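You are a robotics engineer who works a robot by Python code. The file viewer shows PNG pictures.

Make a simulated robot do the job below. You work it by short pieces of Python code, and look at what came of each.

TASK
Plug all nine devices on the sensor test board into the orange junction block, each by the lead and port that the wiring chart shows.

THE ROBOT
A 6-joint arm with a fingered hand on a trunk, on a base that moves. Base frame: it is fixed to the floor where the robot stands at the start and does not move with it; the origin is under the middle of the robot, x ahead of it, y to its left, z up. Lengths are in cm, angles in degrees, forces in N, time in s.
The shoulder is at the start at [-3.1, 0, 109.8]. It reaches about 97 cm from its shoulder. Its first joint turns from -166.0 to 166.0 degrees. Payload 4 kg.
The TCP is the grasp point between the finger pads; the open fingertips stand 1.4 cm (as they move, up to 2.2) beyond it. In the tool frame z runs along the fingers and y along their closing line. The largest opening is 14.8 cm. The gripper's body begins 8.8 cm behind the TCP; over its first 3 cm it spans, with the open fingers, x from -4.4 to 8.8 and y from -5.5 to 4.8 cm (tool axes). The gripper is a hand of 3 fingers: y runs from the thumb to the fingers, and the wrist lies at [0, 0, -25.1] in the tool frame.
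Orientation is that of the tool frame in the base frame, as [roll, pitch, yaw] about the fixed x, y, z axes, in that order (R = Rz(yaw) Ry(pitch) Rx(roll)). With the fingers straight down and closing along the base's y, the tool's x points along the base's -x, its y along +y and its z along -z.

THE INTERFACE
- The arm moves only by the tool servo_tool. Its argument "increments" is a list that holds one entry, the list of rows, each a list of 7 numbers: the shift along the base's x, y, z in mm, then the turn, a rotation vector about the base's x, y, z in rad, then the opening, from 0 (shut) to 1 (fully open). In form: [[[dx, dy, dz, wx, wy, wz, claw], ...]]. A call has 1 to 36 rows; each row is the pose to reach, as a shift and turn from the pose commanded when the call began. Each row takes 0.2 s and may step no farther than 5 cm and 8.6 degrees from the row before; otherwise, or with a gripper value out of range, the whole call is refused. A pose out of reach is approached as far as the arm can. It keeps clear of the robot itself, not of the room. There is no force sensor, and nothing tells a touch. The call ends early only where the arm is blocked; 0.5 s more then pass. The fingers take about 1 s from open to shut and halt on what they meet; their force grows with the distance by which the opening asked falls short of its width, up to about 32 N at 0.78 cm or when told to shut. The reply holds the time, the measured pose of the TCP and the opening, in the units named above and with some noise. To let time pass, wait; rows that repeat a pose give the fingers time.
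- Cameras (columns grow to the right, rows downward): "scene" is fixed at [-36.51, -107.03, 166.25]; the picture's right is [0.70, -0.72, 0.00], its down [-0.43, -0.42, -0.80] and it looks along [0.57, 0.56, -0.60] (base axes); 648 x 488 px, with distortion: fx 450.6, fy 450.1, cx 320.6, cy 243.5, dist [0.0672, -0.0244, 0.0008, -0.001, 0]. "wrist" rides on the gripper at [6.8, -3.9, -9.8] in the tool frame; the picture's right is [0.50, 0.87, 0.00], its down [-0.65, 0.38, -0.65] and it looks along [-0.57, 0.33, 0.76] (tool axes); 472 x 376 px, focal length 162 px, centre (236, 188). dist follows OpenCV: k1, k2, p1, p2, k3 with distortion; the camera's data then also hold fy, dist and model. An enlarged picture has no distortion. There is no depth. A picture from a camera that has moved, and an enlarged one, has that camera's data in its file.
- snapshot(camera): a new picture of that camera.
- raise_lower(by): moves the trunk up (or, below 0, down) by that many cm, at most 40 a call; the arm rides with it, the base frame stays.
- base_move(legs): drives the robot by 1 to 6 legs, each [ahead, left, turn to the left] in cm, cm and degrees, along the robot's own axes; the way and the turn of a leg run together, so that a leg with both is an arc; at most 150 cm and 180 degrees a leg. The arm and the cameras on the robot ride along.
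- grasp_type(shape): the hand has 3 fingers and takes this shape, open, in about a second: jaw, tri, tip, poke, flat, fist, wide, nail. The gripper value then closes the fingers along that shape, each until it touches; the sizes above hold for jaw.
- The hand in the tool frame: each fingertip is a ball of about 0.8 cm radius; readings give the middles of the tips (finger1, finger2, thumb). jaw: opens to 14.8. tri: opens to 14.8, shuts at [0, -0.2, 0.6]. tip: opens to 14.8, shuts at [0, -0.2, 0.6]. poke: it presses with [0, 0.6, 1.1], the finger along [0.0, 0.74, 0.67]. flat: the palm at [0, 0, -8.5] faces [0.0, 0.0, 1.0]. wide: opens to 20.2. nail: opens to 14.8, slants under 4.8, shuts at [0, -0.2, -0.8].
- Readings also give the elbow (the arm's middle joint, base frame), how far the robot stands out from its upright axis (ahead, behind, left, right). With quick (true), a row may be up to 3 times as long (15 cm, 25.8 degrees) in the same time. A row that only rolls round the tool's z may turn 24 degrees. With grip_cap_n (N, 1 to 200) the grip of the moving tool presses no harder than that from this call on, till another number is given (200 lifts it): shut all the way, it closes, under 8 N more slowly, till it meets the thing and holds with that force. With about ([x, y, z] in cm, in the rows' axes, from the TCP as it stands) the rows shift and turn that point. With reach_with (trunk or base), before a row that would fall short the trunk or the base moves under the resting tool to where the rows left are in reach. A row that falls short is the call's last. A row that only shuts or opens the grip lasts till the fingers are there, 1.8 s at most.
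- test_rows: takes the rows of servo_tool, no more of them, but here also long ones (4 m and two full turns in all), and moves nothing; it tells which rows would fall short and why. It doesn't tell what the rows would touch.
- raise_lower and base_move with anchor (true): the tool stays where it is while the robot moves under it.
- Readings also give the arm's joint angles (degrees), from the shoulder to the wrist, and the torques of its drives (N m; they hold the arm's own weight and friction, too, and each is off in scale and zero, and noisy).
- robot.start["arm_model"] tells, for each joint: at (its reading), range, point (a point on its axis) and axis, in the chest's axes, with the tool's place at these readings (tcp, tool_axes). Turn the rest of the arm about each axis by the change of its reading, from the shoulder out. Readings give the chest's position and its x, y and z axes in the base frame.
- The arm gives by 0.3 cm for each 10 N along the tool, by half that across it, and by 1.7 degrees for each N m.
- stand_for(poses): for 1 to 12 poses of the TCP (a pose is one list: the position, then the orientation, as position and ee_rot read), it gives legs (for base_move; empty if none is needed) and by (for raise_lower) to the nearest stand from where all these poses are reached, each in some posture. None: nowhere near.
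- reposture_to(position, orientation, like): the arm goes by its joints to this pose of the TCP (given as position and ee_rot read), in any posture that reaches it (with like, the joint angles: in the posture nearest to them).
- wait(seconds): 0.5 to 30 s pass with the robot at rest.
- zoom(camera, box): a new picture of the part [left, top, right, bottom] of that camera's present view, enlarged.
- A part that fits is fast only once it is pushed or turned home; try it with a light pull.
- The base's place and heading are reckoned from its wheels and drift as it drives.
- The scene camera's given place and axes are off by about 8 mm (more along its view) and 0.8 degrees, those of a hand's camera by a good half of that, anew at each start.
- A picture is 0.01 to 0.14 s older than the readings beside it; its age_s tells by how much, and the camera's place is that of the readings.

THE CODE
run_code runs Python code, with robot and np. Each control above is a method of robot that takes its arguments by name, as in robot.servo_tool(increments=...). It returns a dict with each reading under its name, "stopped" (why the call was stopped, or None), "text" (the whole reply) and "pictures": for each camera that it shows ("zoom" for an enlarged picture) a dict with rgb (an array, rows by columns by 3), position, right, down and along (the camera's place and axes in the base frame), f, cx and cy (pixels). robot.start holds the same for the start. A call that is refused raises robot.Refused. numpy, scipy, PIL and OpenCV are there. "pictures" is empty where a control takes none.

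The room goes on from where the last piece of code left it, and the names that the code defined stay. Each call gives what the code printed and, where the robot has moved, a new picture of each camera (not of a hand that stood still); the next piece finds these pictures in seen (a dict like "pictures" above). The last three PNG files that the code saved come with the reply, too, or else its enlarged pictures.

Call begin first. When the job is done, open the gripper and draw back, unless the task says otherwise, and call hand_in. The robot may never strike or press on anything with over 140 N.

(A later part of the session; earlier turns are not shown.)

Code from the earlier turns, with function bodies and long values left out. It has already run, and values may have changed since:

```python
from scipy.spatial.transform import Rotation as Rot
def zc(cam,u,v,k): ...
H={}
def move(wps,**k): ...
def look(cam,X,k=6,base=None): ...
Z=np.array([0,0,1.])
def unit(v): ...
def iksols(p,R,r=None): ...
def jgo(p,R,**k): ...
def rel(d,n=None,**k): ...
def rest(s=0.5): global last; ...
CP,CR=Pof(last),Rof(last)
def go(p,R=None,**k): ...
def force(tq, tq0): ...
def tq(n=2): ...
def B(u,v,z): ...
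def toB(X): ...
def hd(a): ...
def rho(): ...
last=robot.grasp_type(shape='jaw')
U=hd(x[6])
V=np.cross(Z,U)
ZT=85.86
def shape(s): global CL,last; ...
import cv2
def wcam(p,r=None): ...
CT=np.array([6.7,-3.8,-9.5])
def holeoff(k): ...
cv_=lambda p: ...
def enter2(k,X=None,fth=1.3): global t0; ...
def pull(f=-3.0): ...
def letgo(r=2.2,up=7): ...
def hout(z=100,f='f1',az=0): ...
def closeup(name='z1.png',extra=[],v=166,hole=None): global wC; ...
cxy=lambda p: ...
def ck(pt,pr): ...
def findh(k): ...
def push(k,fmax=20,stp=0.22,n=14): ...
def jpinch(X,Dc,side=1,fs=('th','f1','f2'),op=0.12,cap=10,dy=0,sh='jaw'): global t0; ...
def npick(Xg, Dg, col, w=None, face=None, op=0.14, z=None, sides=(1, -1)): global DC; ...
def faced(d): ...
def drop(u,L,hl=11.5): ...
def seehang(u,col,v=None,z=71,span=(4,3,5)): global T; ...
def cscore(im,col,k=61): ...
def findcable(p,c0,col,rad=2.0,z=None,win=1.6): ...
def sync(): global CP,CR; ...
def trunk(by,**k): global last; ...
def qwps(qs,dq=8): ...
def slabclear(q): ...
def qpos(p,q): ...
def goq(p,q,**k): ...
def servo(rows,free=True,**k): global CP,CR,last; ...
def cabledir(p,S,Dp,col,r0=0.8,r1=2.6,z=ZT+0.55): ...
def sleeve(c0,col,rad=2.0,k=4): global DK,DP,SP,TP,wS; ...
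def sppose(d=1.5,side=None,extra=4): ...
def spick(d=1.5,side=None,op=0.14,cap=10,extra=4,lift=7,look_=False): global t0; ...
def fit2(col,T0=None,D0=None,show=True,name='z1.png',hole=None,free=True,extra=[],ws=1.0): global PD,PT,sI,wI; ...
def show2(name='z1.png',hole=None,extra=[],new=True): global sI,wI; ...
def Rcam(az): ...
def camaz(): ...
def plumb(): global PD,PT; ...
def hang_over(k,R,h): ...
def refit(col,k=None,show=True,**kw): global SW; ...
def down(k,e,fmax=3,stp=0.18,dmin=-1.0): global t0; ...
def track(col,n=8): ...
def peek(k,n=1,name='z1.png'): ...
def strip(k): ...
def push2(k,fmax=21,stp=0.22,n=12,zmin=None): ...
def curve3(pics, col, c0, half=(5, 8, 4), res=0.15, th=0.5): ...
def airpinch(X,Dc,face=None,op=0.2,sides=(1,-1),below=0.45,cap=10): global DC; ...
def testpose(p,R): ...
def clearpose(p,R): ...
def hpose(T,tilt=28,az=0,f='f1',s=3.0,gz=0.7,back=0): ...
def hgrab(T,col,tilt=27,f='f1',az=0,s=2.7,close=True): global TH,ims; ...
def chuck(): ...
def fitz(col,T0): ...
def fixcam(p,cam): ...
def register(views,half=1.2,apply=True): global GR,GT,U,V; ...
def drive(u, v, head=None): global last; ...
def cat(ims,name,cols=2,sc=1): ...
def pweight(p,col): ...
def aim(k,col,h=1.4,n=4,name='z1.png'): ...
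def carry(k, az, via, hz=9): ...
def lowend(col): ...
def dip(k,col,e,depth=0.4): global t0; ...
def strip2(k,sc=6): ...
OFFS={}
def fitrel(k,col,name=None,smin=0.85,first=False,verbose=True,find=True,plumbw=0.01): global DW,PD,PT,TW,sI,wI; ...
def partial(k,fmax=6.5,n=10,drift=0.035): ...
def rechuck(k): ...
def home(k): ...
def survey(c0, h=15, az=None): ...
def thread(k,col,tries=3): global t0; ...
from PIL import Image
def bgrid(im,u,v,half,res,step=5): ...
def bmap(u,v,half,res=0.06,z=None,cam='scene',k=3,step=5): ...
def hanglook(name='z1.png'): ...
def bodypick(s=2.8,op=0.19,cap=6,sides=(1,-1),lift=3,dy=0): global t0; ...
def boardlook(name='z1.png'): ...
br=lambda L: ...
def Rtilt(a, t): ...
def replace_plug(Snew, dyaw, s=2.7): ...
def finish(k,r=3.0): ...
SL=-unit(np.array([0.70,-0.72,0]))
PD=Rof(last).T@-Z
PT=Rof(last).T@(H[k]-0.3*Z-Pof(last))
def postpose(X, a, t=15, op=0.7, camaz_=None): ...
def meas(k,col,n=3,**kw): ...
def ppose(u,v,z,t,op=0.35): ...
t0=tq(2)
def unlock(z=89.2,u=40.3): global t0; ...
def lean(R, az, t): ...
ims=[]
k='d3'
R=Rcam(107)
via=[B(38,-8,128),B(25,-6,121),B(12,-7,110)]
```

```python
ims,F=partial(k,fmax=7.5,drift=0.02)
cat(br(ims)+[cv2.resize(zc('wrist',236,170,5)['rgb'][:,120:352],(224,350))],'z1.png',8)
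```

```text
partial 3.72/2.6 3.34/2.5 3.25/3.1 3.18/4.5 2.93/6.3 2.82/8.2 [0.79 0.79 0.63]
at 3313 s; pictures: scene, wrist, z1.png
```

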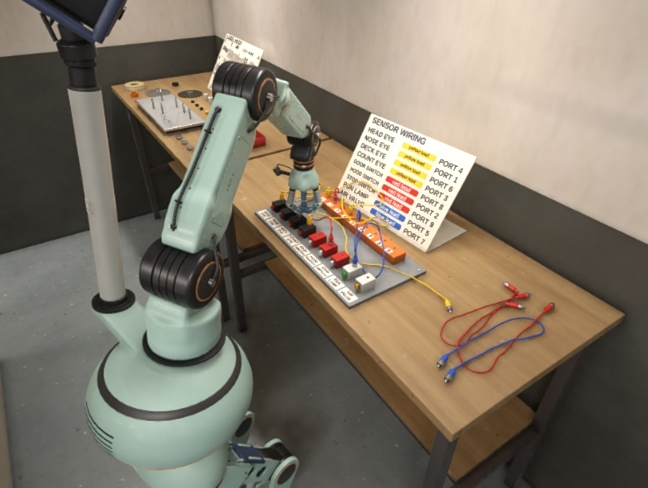

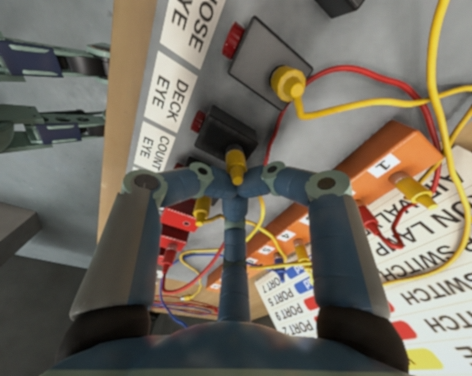

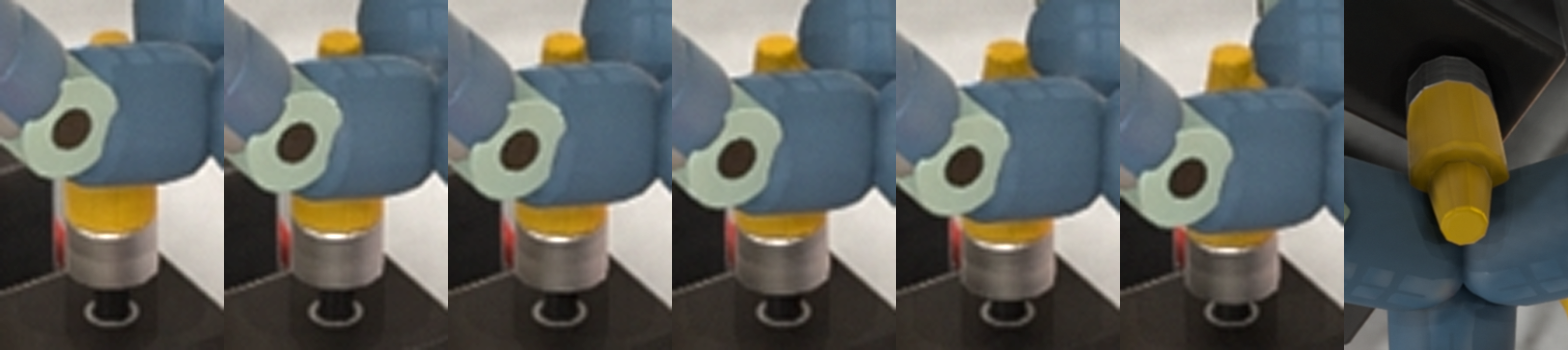

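```python
wl=-CR@np.array([0.5,0.866,0]);rel(0.12*wl-0.12*Z,n=2,free=False);i1=[strip(k)];print(force(tq(2),t0))
ims=rechuck(k);cat(br(i1)+[cv2.resize(ims[0],(224,350))]+br([ims[1]]),'z1.png',5,1.5)
```

```text
[ 1.   -0.73  7.96]
at 3318 s; pictures: scene, wrist, z1.png
```

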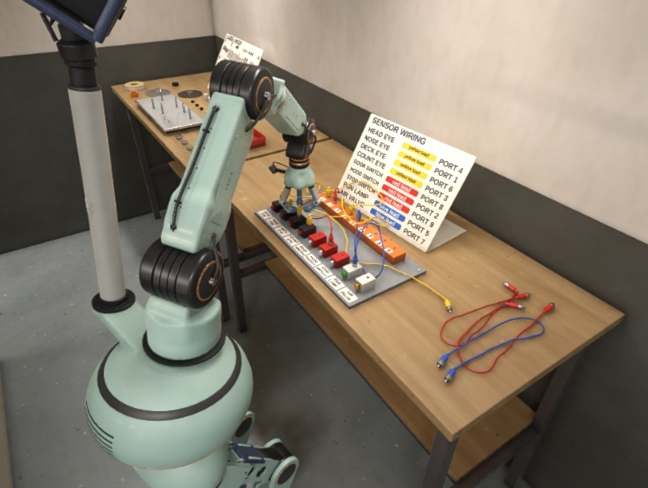

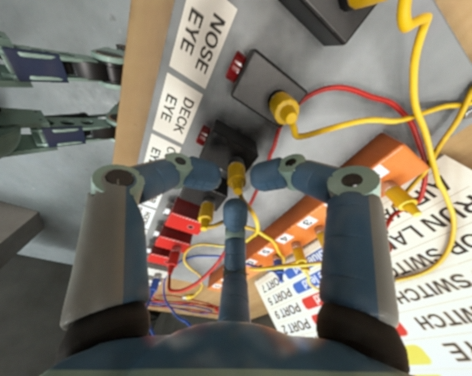

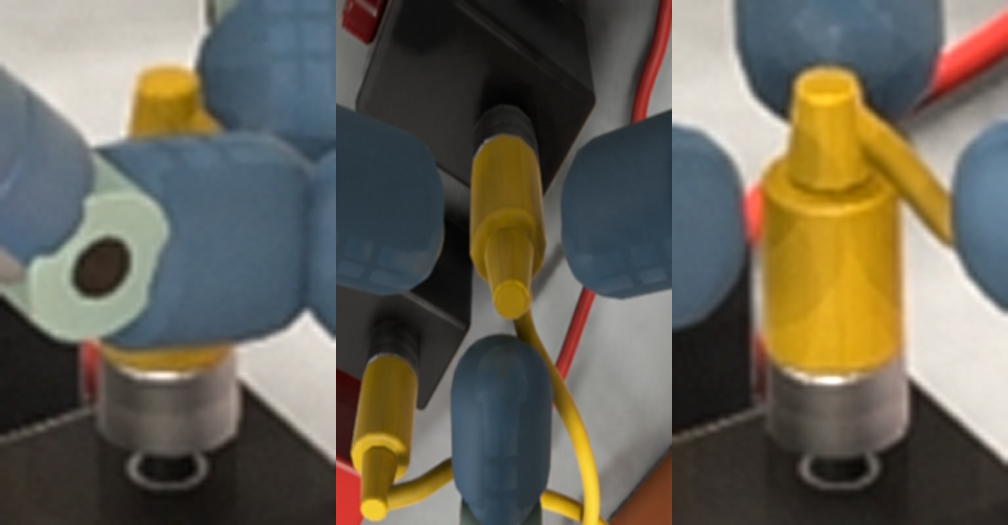

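```python
okf=finish(k,3.0)
if okf:
    go(CP+8*Z+3*U+4*V,step=2);shape('jaw');go(B(35,-3,112));survey(B(54,-2,0),14)
    Image.fromarray(bmap(52,-2,13,0.04,cam='wrist',k=2)).save('z2.png')
```

```text
chuck [1.29 1.14 1.05]
push2 3.31/8.3 3.21/10.6 3.01/9.2 2.85/9.9 2.82/15.6 2.73/18.6 2.71/22.1 [-2.2   2.22 22.12] [1.31 1.25 1.19]
pull 92.73/14.3 92.75/8.2 92.84/0.9 92.87/-2.5 93.06/-2.8 93.09/-5.3 FAST
DONE d3 [-0.39  0.04  1.42]
at 3347 s; pictures: scene, wrist, z1.png, z2.png
```

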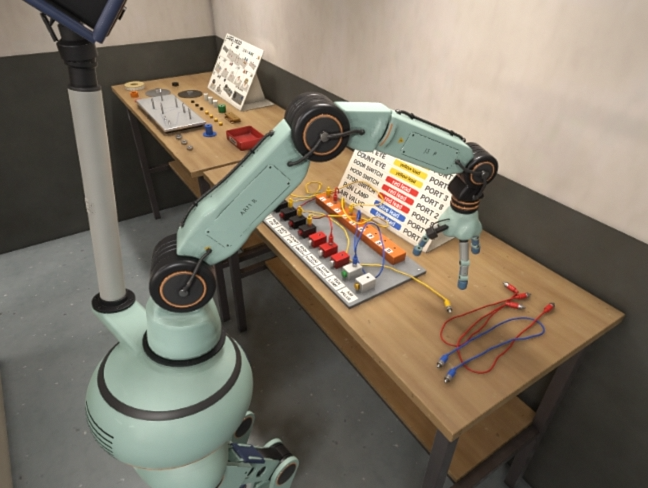

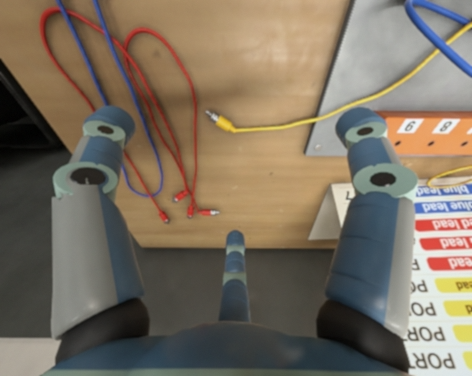

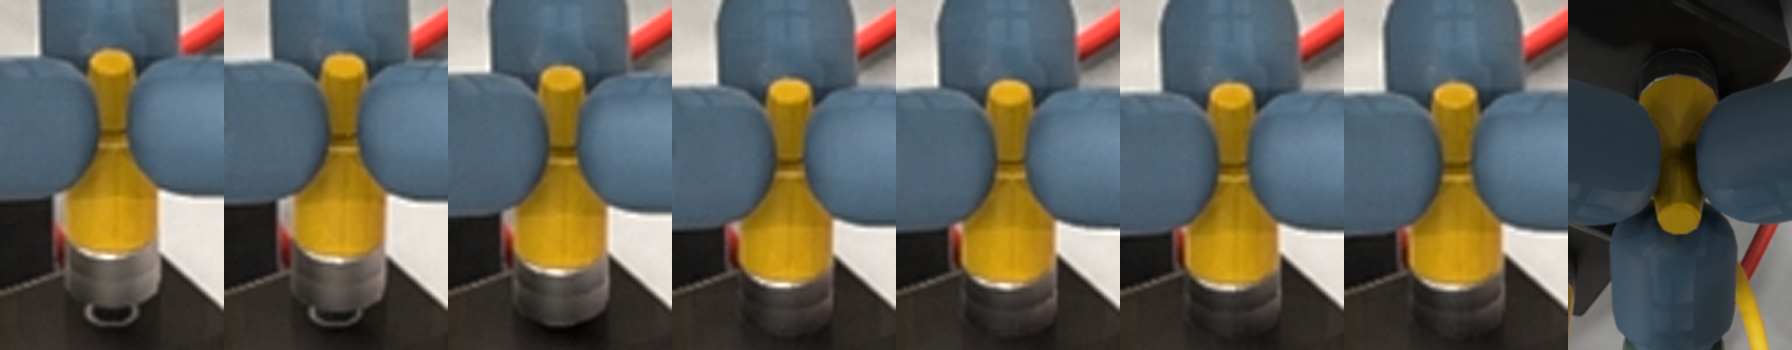

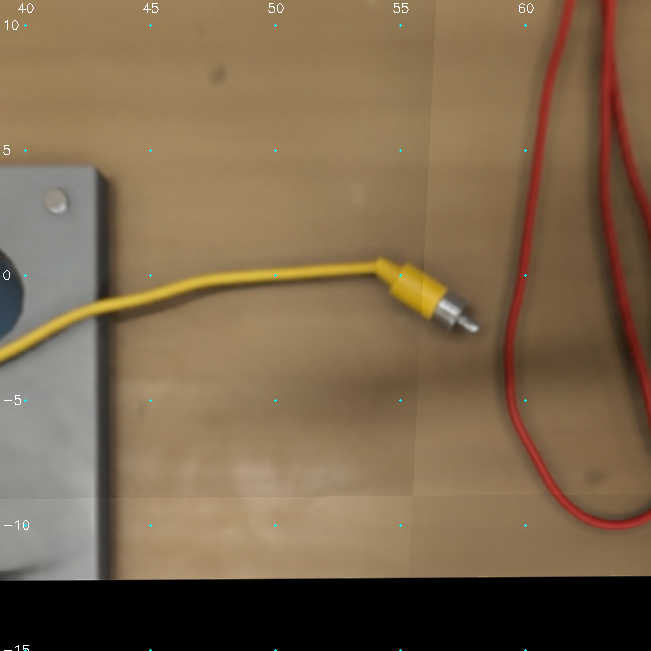

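```python
im=sleeve(B(56,-0.8,0),'y',2.0);Image.fromarray(im).save('z2.png')
P,R,ff=sppose(1.5,-1);print(iksols(P,R))
spick(1.5,-1,lift=7);hanglook()
```

```text
plug tip [ 45.68 -74.01  86.56] dir -135 fit 0.96 cable dir 82 score 0.84 bend -37
[  28.83   44.52    0.     75.97    5.45   51.81 -147.77]
spick f1 z 85.98 F 3.5 [1.18 1.01 1.09] [0.82 0.74 0.62] 0.0 [29.4, 38.9, 0.0, 74.7, 5.1, 58.6, -147.8]
at 3365 s; pictures: scene, wrist, z2.png, z1.png
```

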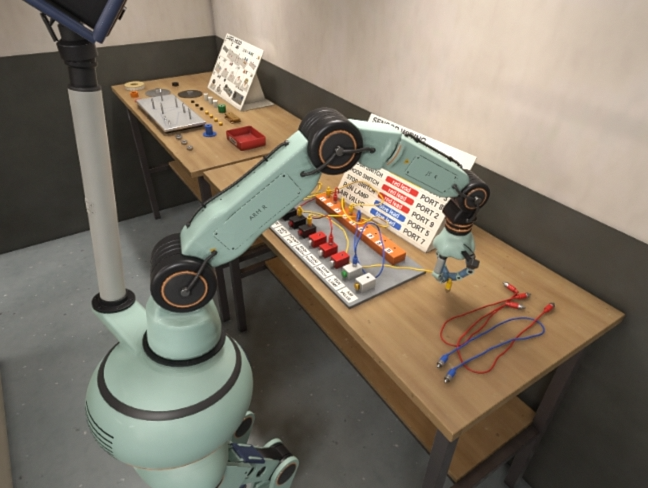

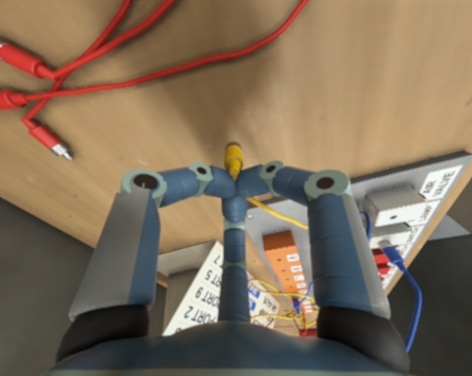

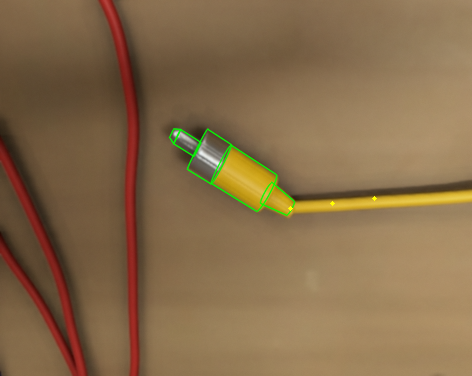

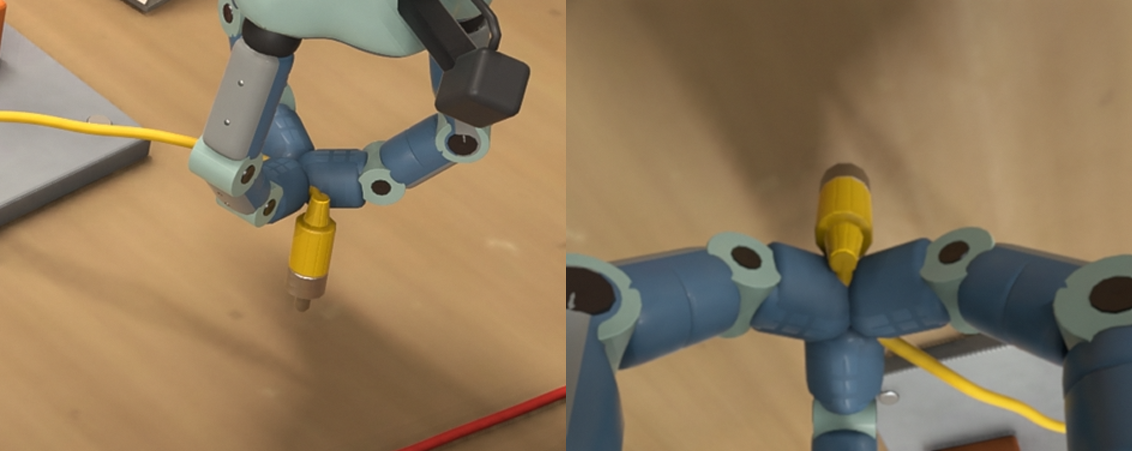

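```python
k='p6'
via=[B(48,-2,104),B(38,-4,118),B(22,-7,125),B(12,-6,120),B(13,0,109)]
print([iksols(p,Rcam(107)) is not None for p in via])
carry(k,107,via,hz=7)
boardlook()
```

```text
[True, True, True, True, True]
over p6 turned -129 [-0.2, 35.4, 0.0, 73.3, 0.0, 62.4, 13.0] [0.75 0.81 0.62]
at 3385 s; pictures: scene, wrist, z1.png
```

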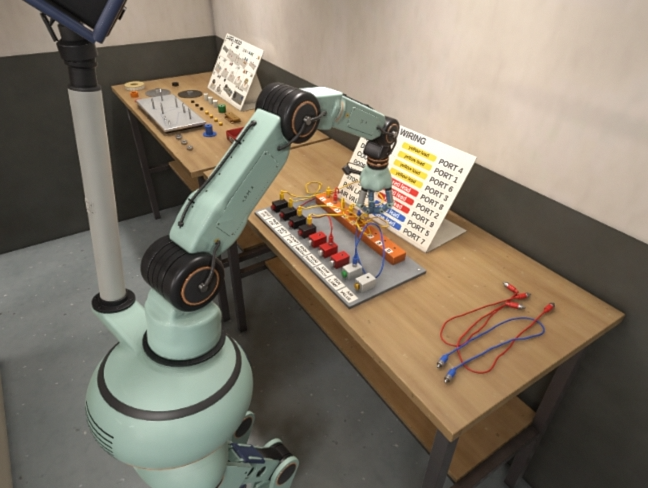

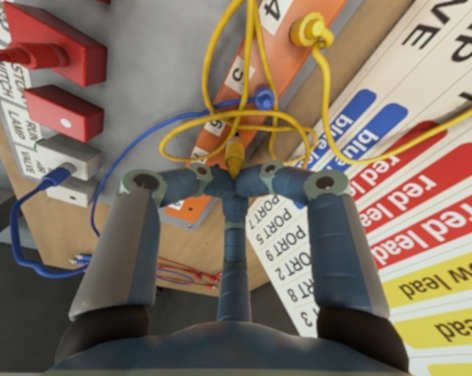

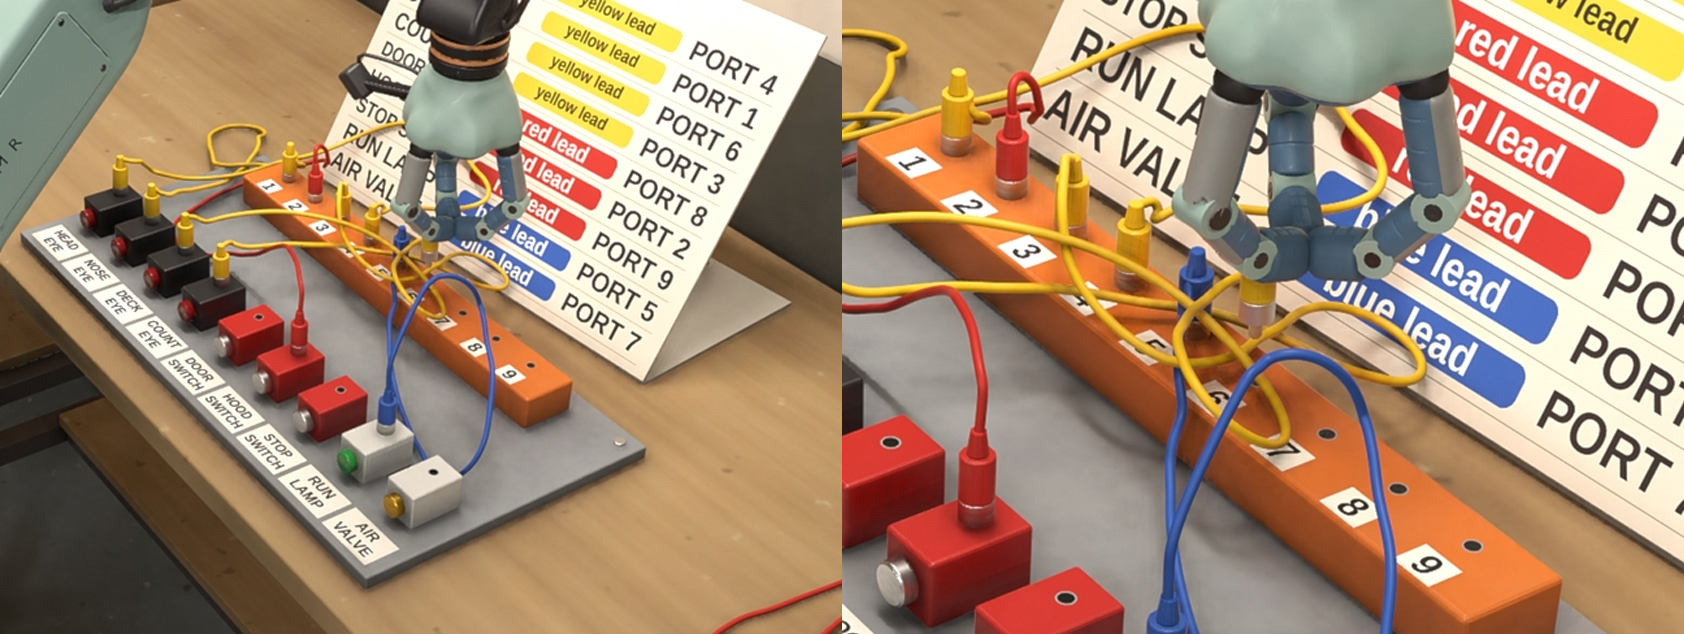

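```python
R=Rcam(107)
move([(B(21,-1,106),R),(B(17,-6,120),R),(B(11,-9,123),R)],step=2)
s1=look('scene',B(15,-3,100),3)['rgb']
move([(B(9,2,117),lean(Rcam(130),160,20)),(B(12,8.5,107),lean(Rcam(150),160,18)),(B(20,9,102),lean(Rcam(160),160,8)),(B(27,7.5,99.5),Rcam(150))],step=1.5,astep=6)
s2=look('scene',B(18,0,94),4.5)['rgb']
move([(hang_over(k,R,4)+2*V+2*U,Rcam(130)),(hang_over(k,R,2.6),R)],step=1.0,astep=5);go(hang_over(k,R,1.8),R,step=0.3);plumb()
cat([s1,s2,look('scene',H[k]+3*Z,6)['rgb']],'z1.png',3,1);print(rho())
```

```text
[0.69 0.58 0.62]
at 3405 s; pictures: scene, wrist, z1.png
```

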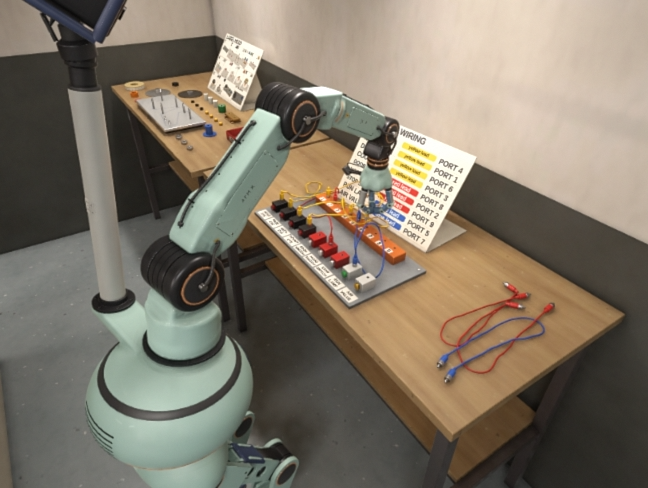

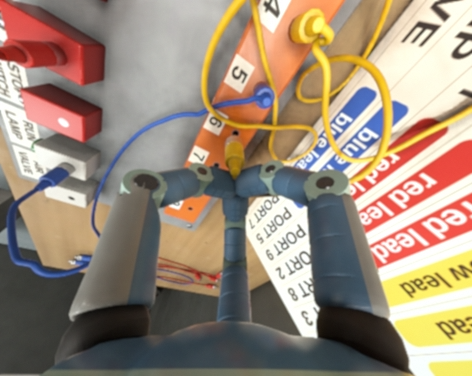

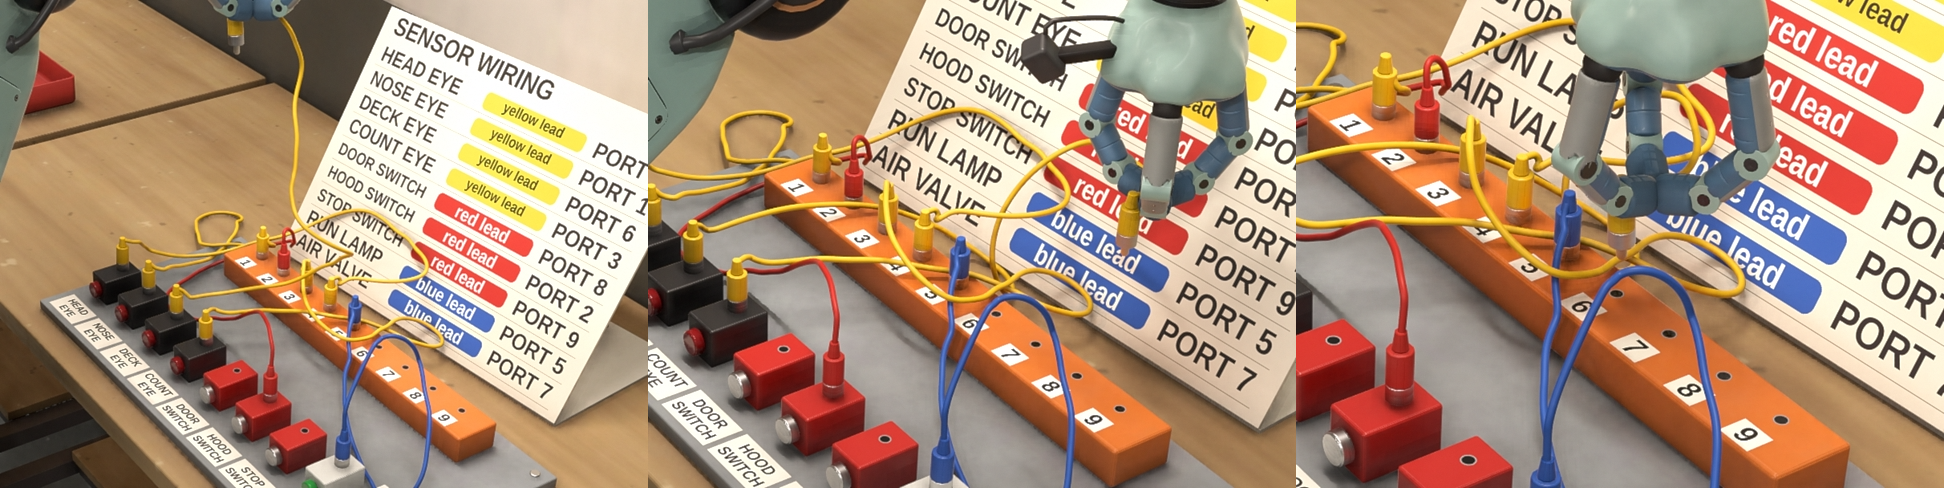

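```python
ok=thread(k,'y',3);print(PT-4.7*PD,OFFS[(k,'w')][:2],OFFS[(k,'s')][:2])
```

```text
tip-hole U -0.29 V -0.22 z 2.14 sd 0.01 lean [-4.1 -2.4]
  tip-hole U 0.07 V 0.10 z 1.54 sd 0.00 lean [-2.3 -1.2]
  tip-hole U 0.07 V -0.05 z 0.59 sd 0.00 lean [-2.2 -0.9]
  tip-hole U -0.72 V 0.08 z -0.27 sd 0.00 lean [-15.1  -2.3]
try 0 OUT [-0.2  -1.72] F 0.8
  tip-hole U -0.01 V -0.07 z 1.56 sd 0.02 lean [-3.9 -1.7]
  tip-hole U 0.04 V 0.02 z 0.67 sd 0.01 lean [-2.8 -1.1]
  tip-hole U -0.13 V 0.01 z -0.07 sd 0.00 lean [-5.7 -1.8]
try 1 IN [0.02 0.02] F 1.6
[ 1.26 -0.97 -1.  ] [array([ 0.12, -0.24,  0.  ]), array([ 0.12, -0.24,  0.  ])] [array([0.02, 0.02, 0.  ]), array([0.02, 0.02, 0.  ])]
at 3464 s; pictures: scene, wrist, z1.png
```

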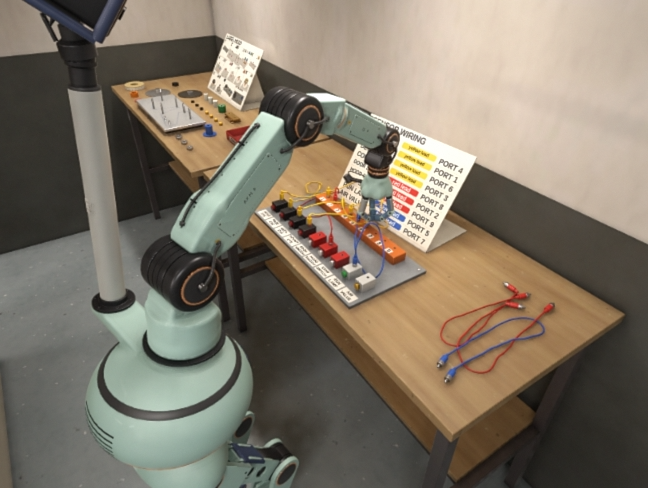

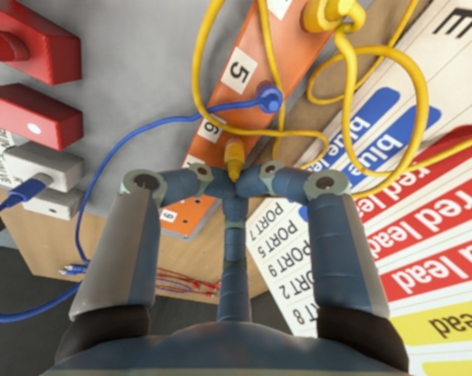

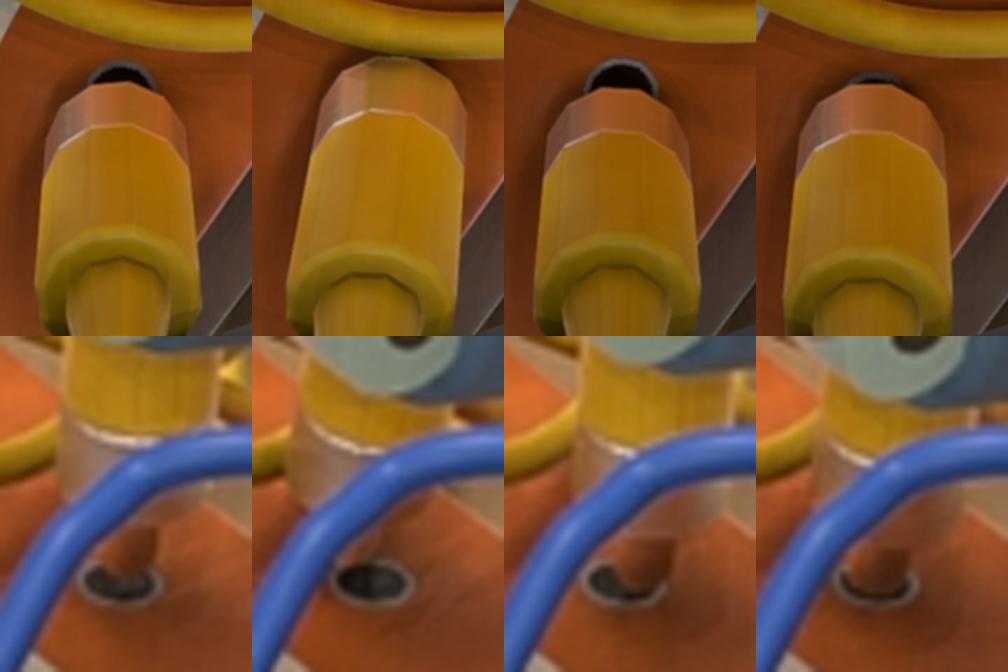

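```python
rel(0.25*SL-0.1*Z,n=2,free=False)
ims,F=partial(k,fmax=7.8,drift=0.02)
cat(br(ims)+[cv2.resize(zc('wrist',236,170,5)['rgb'][:,120:352],(224,350))],'z1.png',8)
```

```text
partial 3.25/2.3 3.08/3.0 2.97/4.0 2.68/5.4 2.46/5.4 2.37/5.9 2.20/6.2 2.02/7.2 1.86/9.4 [0.67 0.54 0.57]
at 3474 s; pictures: scene, wrist, z1.png
```

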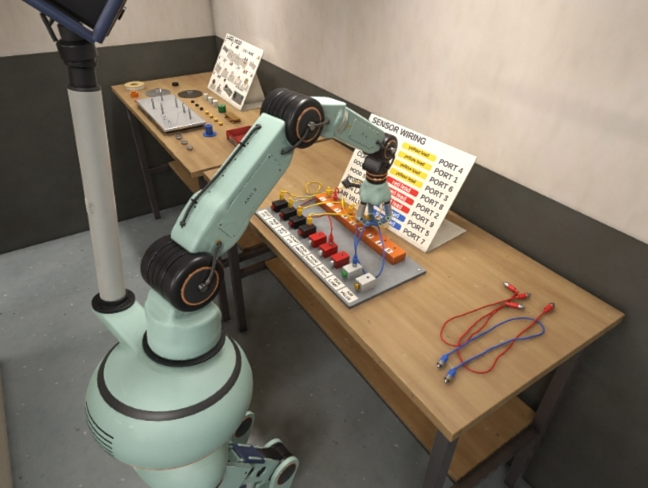

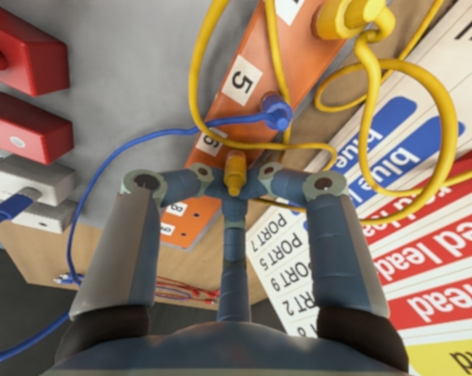

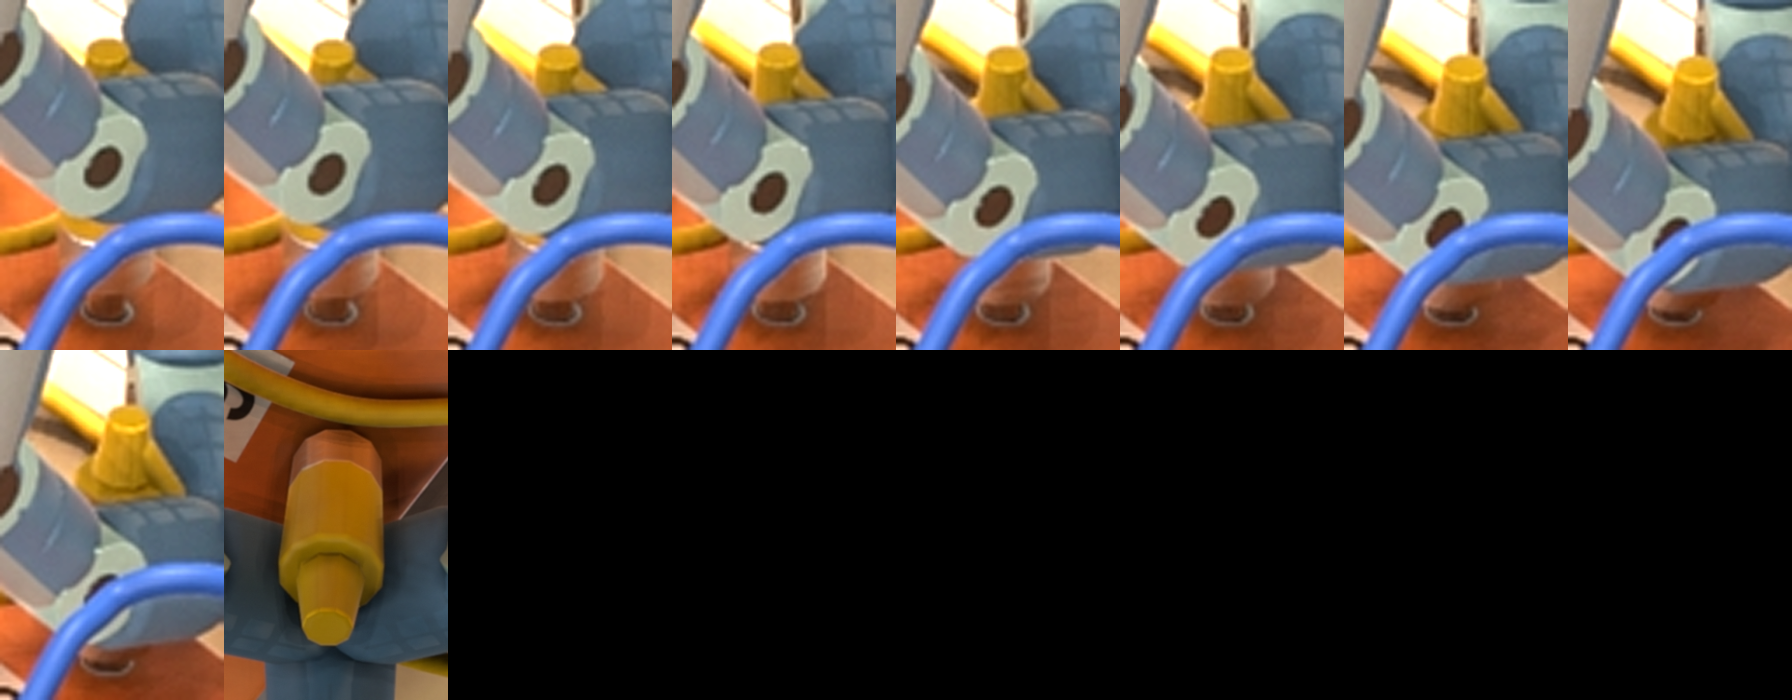

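```python
rel(0.2*SL,n=2,free=False);i1=[strip(k)];print(force(tq(2),t0));rel([0,0,0.4],n=2,free=False)
ims=rechuck(k);cat(br(i1)+[cv2.resize(ims[0],(224,350))]+br([ims[1]]),'z1.png',5,1.5)
```

```text
[ 0.93 -2.52  7.71]
at 3480 s; pictures: scene, wrist, z1.png
```

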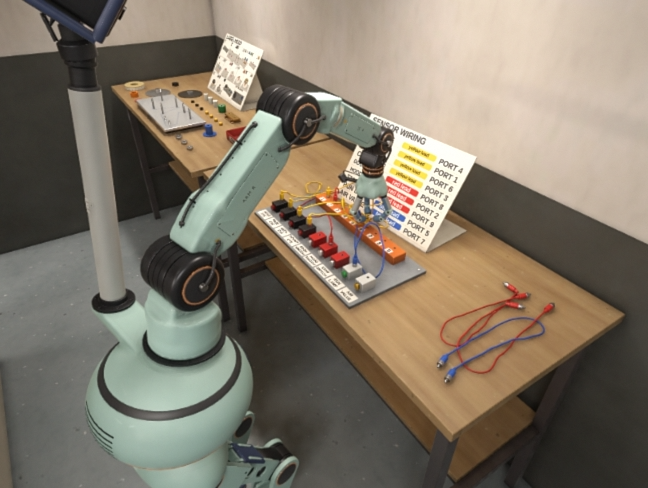

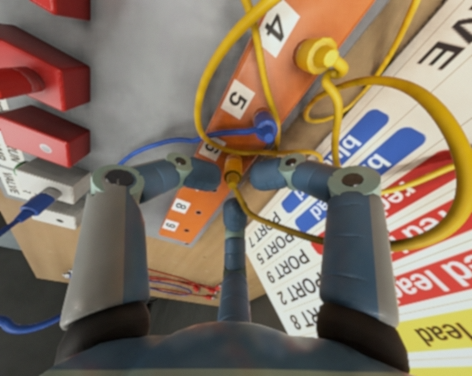

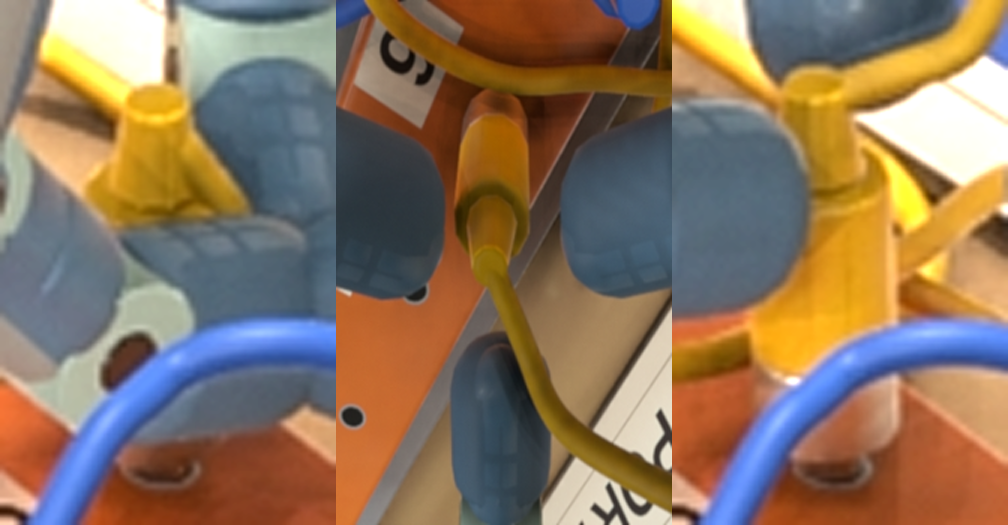

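```python
rel(0.1*unit(np.r_[(CR@CT)[:2],0]),free=False)
okf=finish(k,3.2)
if okf:
    go(CP+8*Z-2*V,step=2);Image.fromarray(look('scene',B(20,-3,93),3.6)['rgb']).resize((1200,904)).save('z2.png')
```

```text
chuck [1.38 0.62 1.01]
push2 3.39/7.7 3.35/11.1 3.25/12.6 3.00/11.9 2.99/15.9 2.88/19.7 2.76/22.7 [-2.15 -0.33 22.69] [1.35 0.62 0.98]
pull 92.79/14.9 92.83/9.0 92.80/3.4 92.98/-2.2 93.21/-4.1 FAST
DONE p6 [-0.44 -0.04  1.24]
at 3502 s; pictures: scene, wrist, z1.png, z2.png
```

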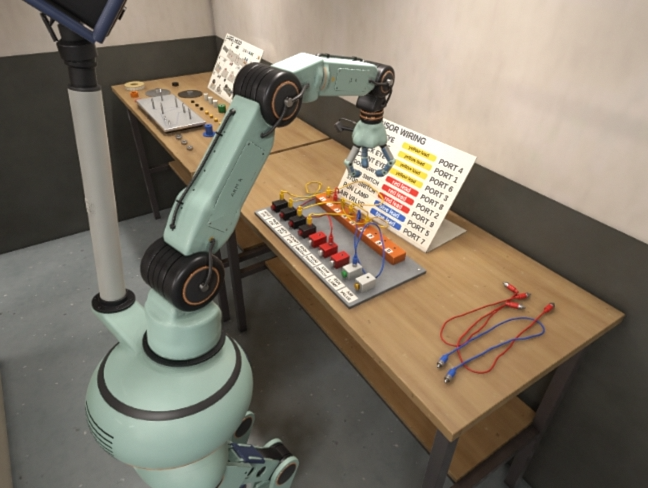

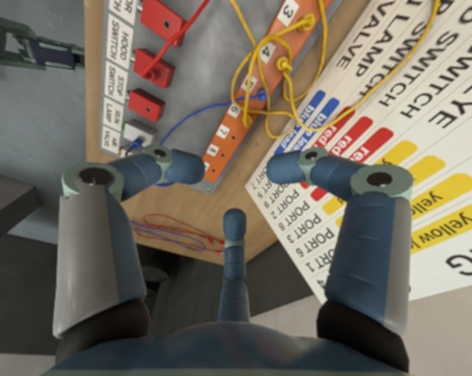

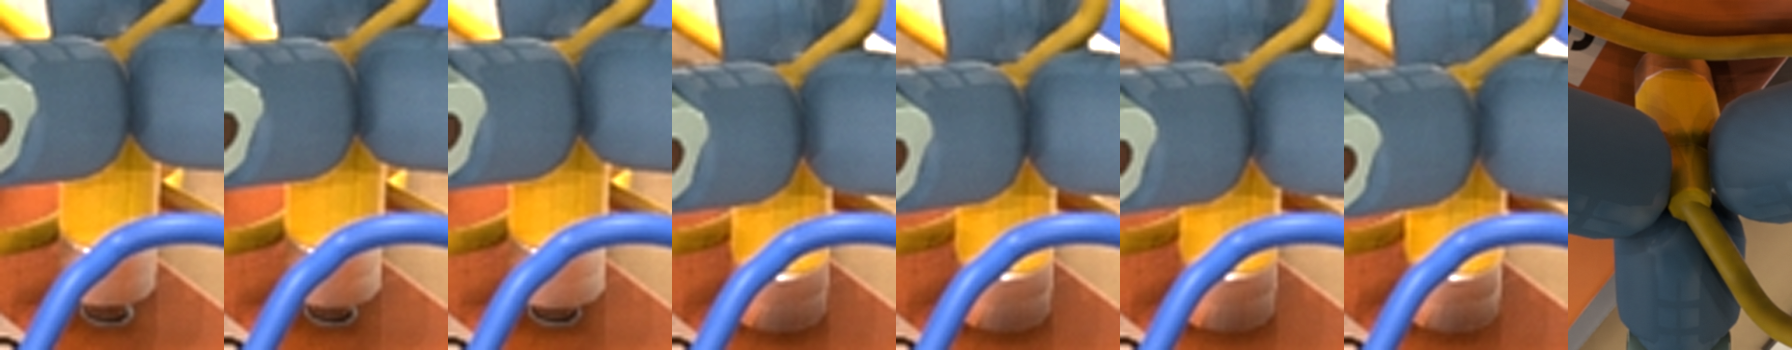

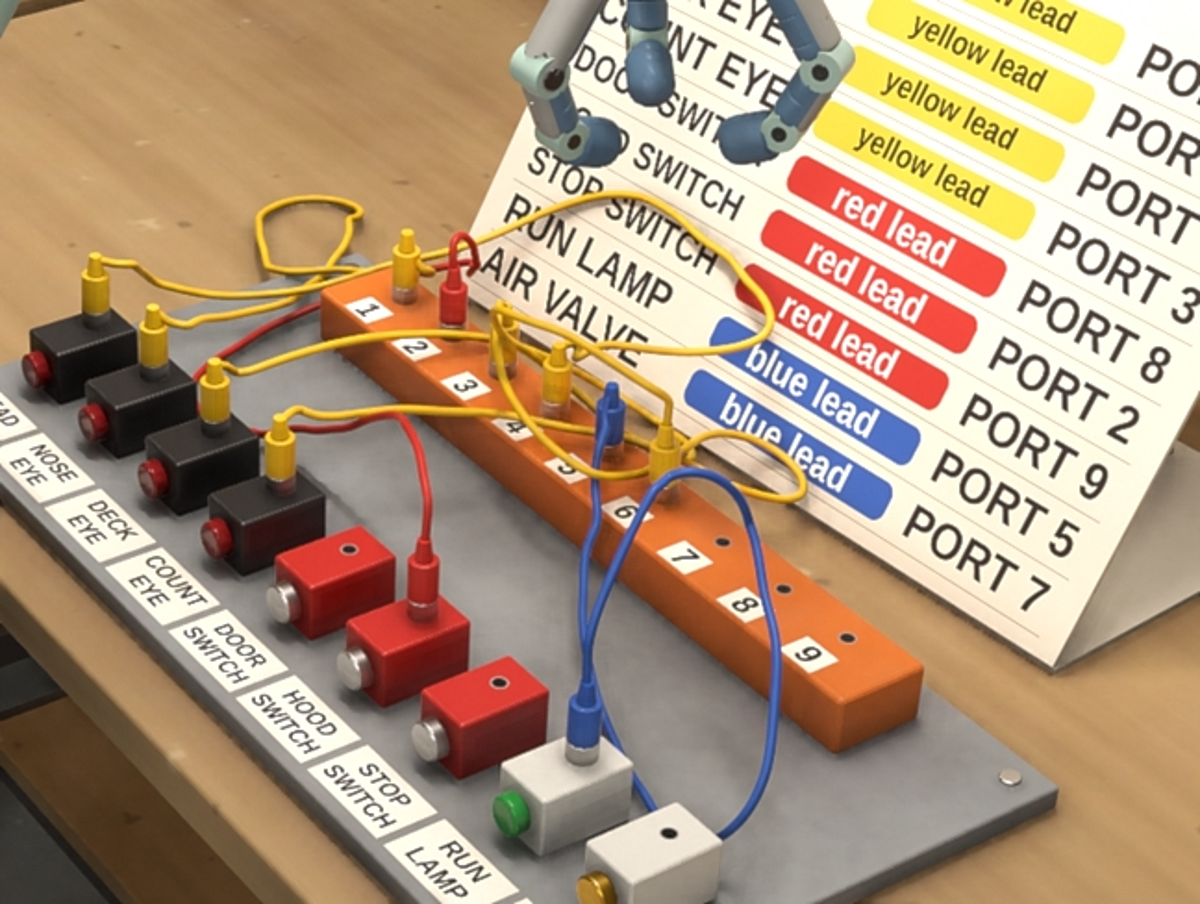

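```python
shape('jaw');jgo(B(24,-10,114),Rcam(167),claw=0.9)
drive(52,-55.5)
register([(28,-5,180),(22,-8,180),(34,-8,160)],half=1.8)
print(toB(np.r_[last['robot x, y, heading'][:2],0]))
go(B(50,-4,112));survey(B(66,-3,0),20)
Image.fromarray(bmap(66,0,23,0.045,cam='wrist',k=2)).save('z1.png')
Image.fromarray(bmap(66,0,23,0.045)).save('z2.png')
```

```text
base None [-4.84, -55.8, -0.1] [ 51.83 -55.62   0.  ] [55.9, 29.3, 36.5, 26.0]
 view [('d5', [0.0, -0.18]), ('d7', [-0.02, -0.17]), ('p7', [-0.04, -0.19]), ('p8', [-0.06, -0.2]), ('d9', [-0.05, -0.15]), ('p9', [-0.06, -0.2])]
 view [('d7', [0.03, 0.03]), ('p7', [-0.02, 0.08]), ('p8', [0.0, 0.08]), ('d9', [0.07, 0.04]), ('p9', [0.02, 0.09])]
 view [('p7', [-0.08, 0.0]), ('p8', [-0.06, 0.01]), ('d9', [0.02, -0.08]), ('p9', [-0.04, 0.01])]
shift [ 0.04  0.37 -0.09] rms 0.08 15
[ 51.73 -55.63   0.  ]
at 3517 s; pictures: scene, wrist, z1.png, z2.png
```

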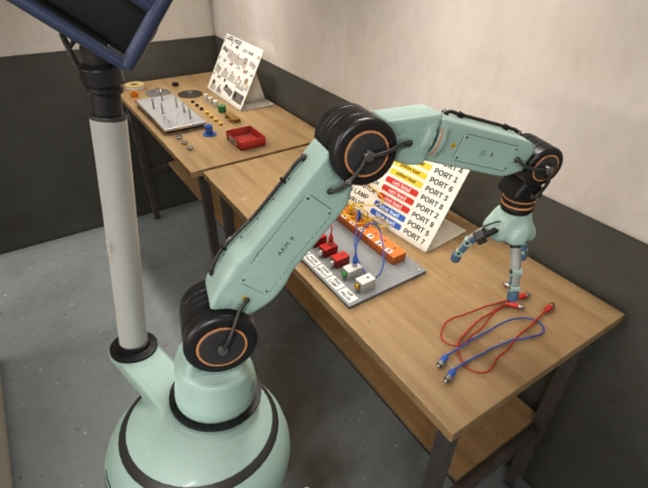

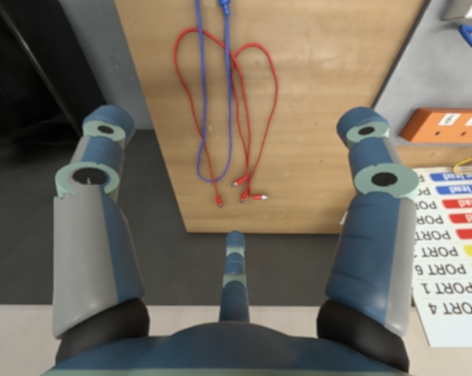

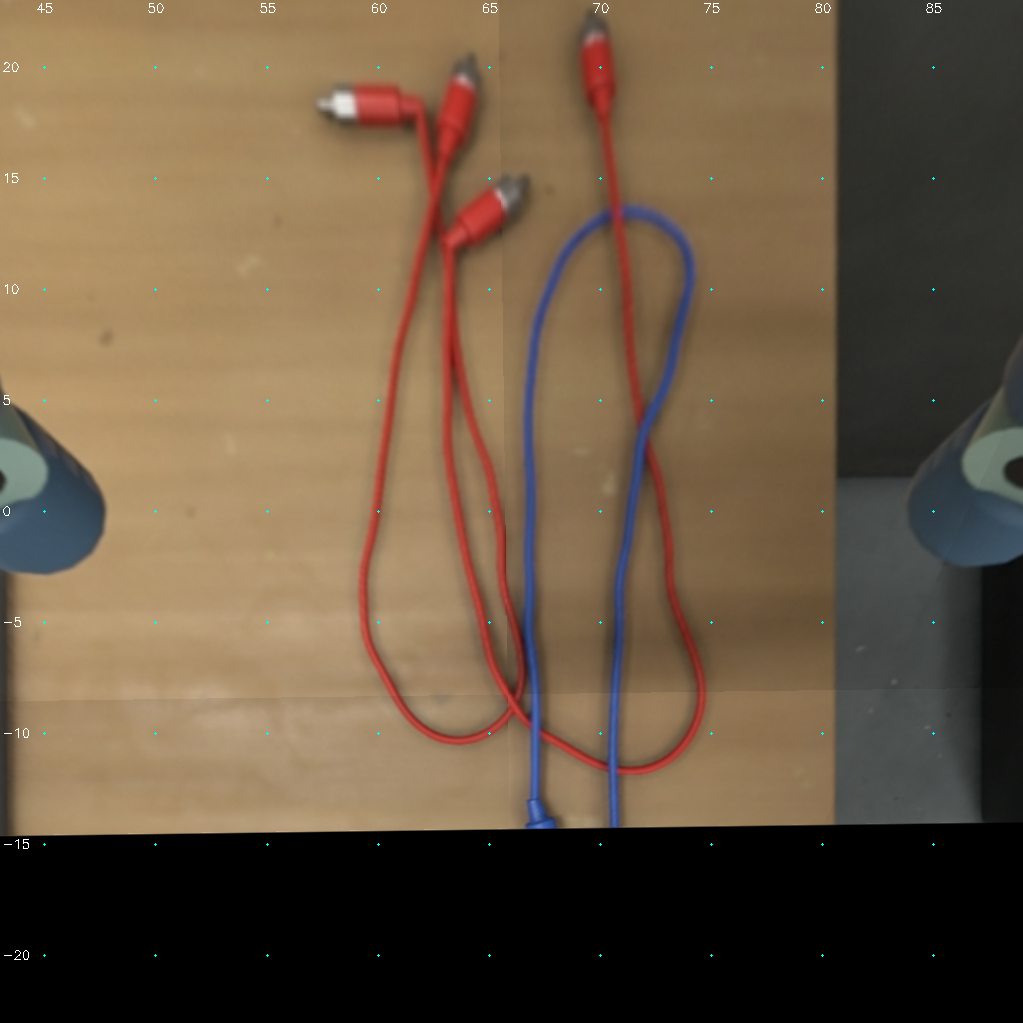

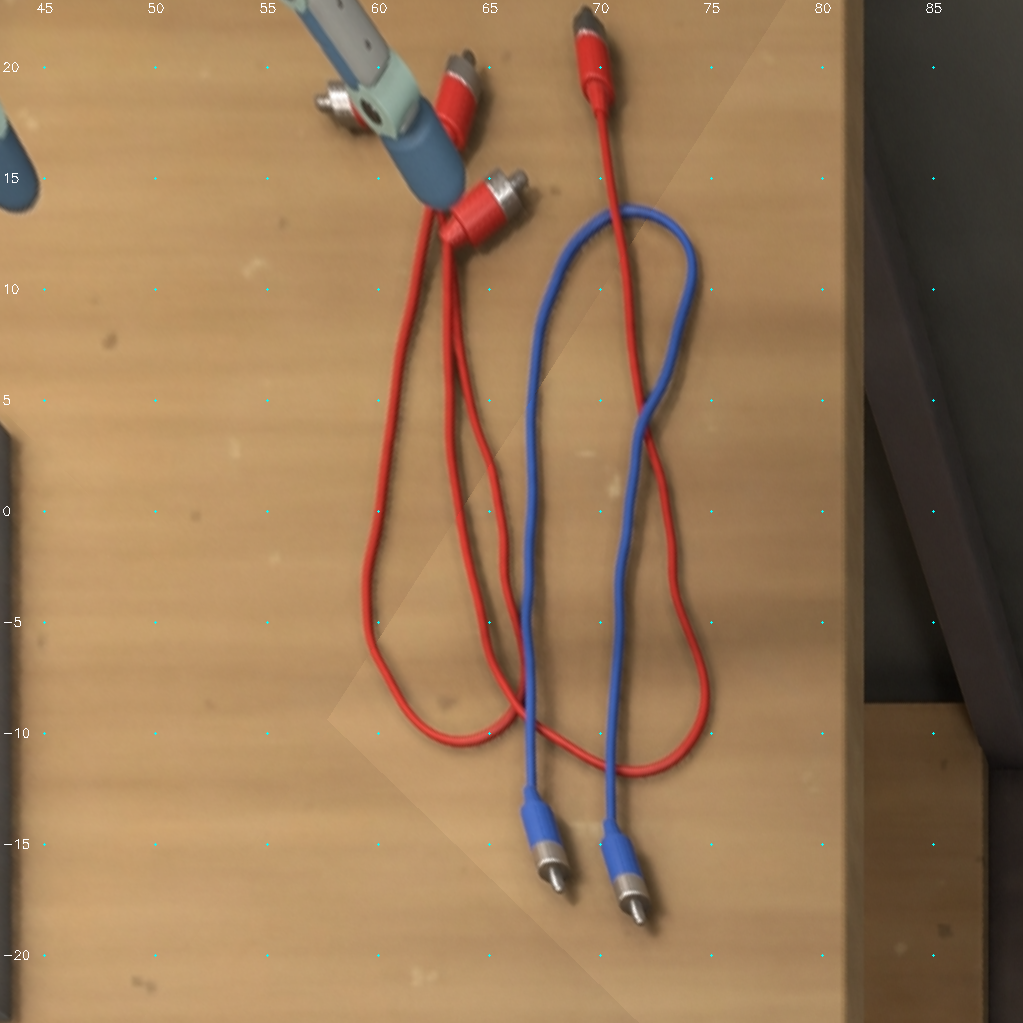

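```python
survey(B(69,4,0),13)
w=wcam(look('wrist',B(71,9,ZT),3))
X=npick(B(71.1,9.2,ZT),V,'r',w=w,face=V,op=0.12);print(toB(X))
ims=[look('scene',B(70,8,88),4.5)['rgb']]
move([(B(70.5,6,93),CR),(B(69.5,1,98),CR)],step=1.0);rest(1.5);ims.append(look('scene',B(70,4,90),4.5)['rgb']);cat(ims,'z1.png',2,1.3)
```

```text
cable [ 53.97 -89.4   86.06] [ 0.98 -0.18 -0.  ] sd 0.10 turn -3 (np.float64(45.89691365213671), -1, 'f2')
npinch f2 z 86.02 F 2.4 [0.65 1.06 0.73] 0.0
[71.26  9.21 86.06]
at 3538 s; pictures: scene, wrist, z1.png
```

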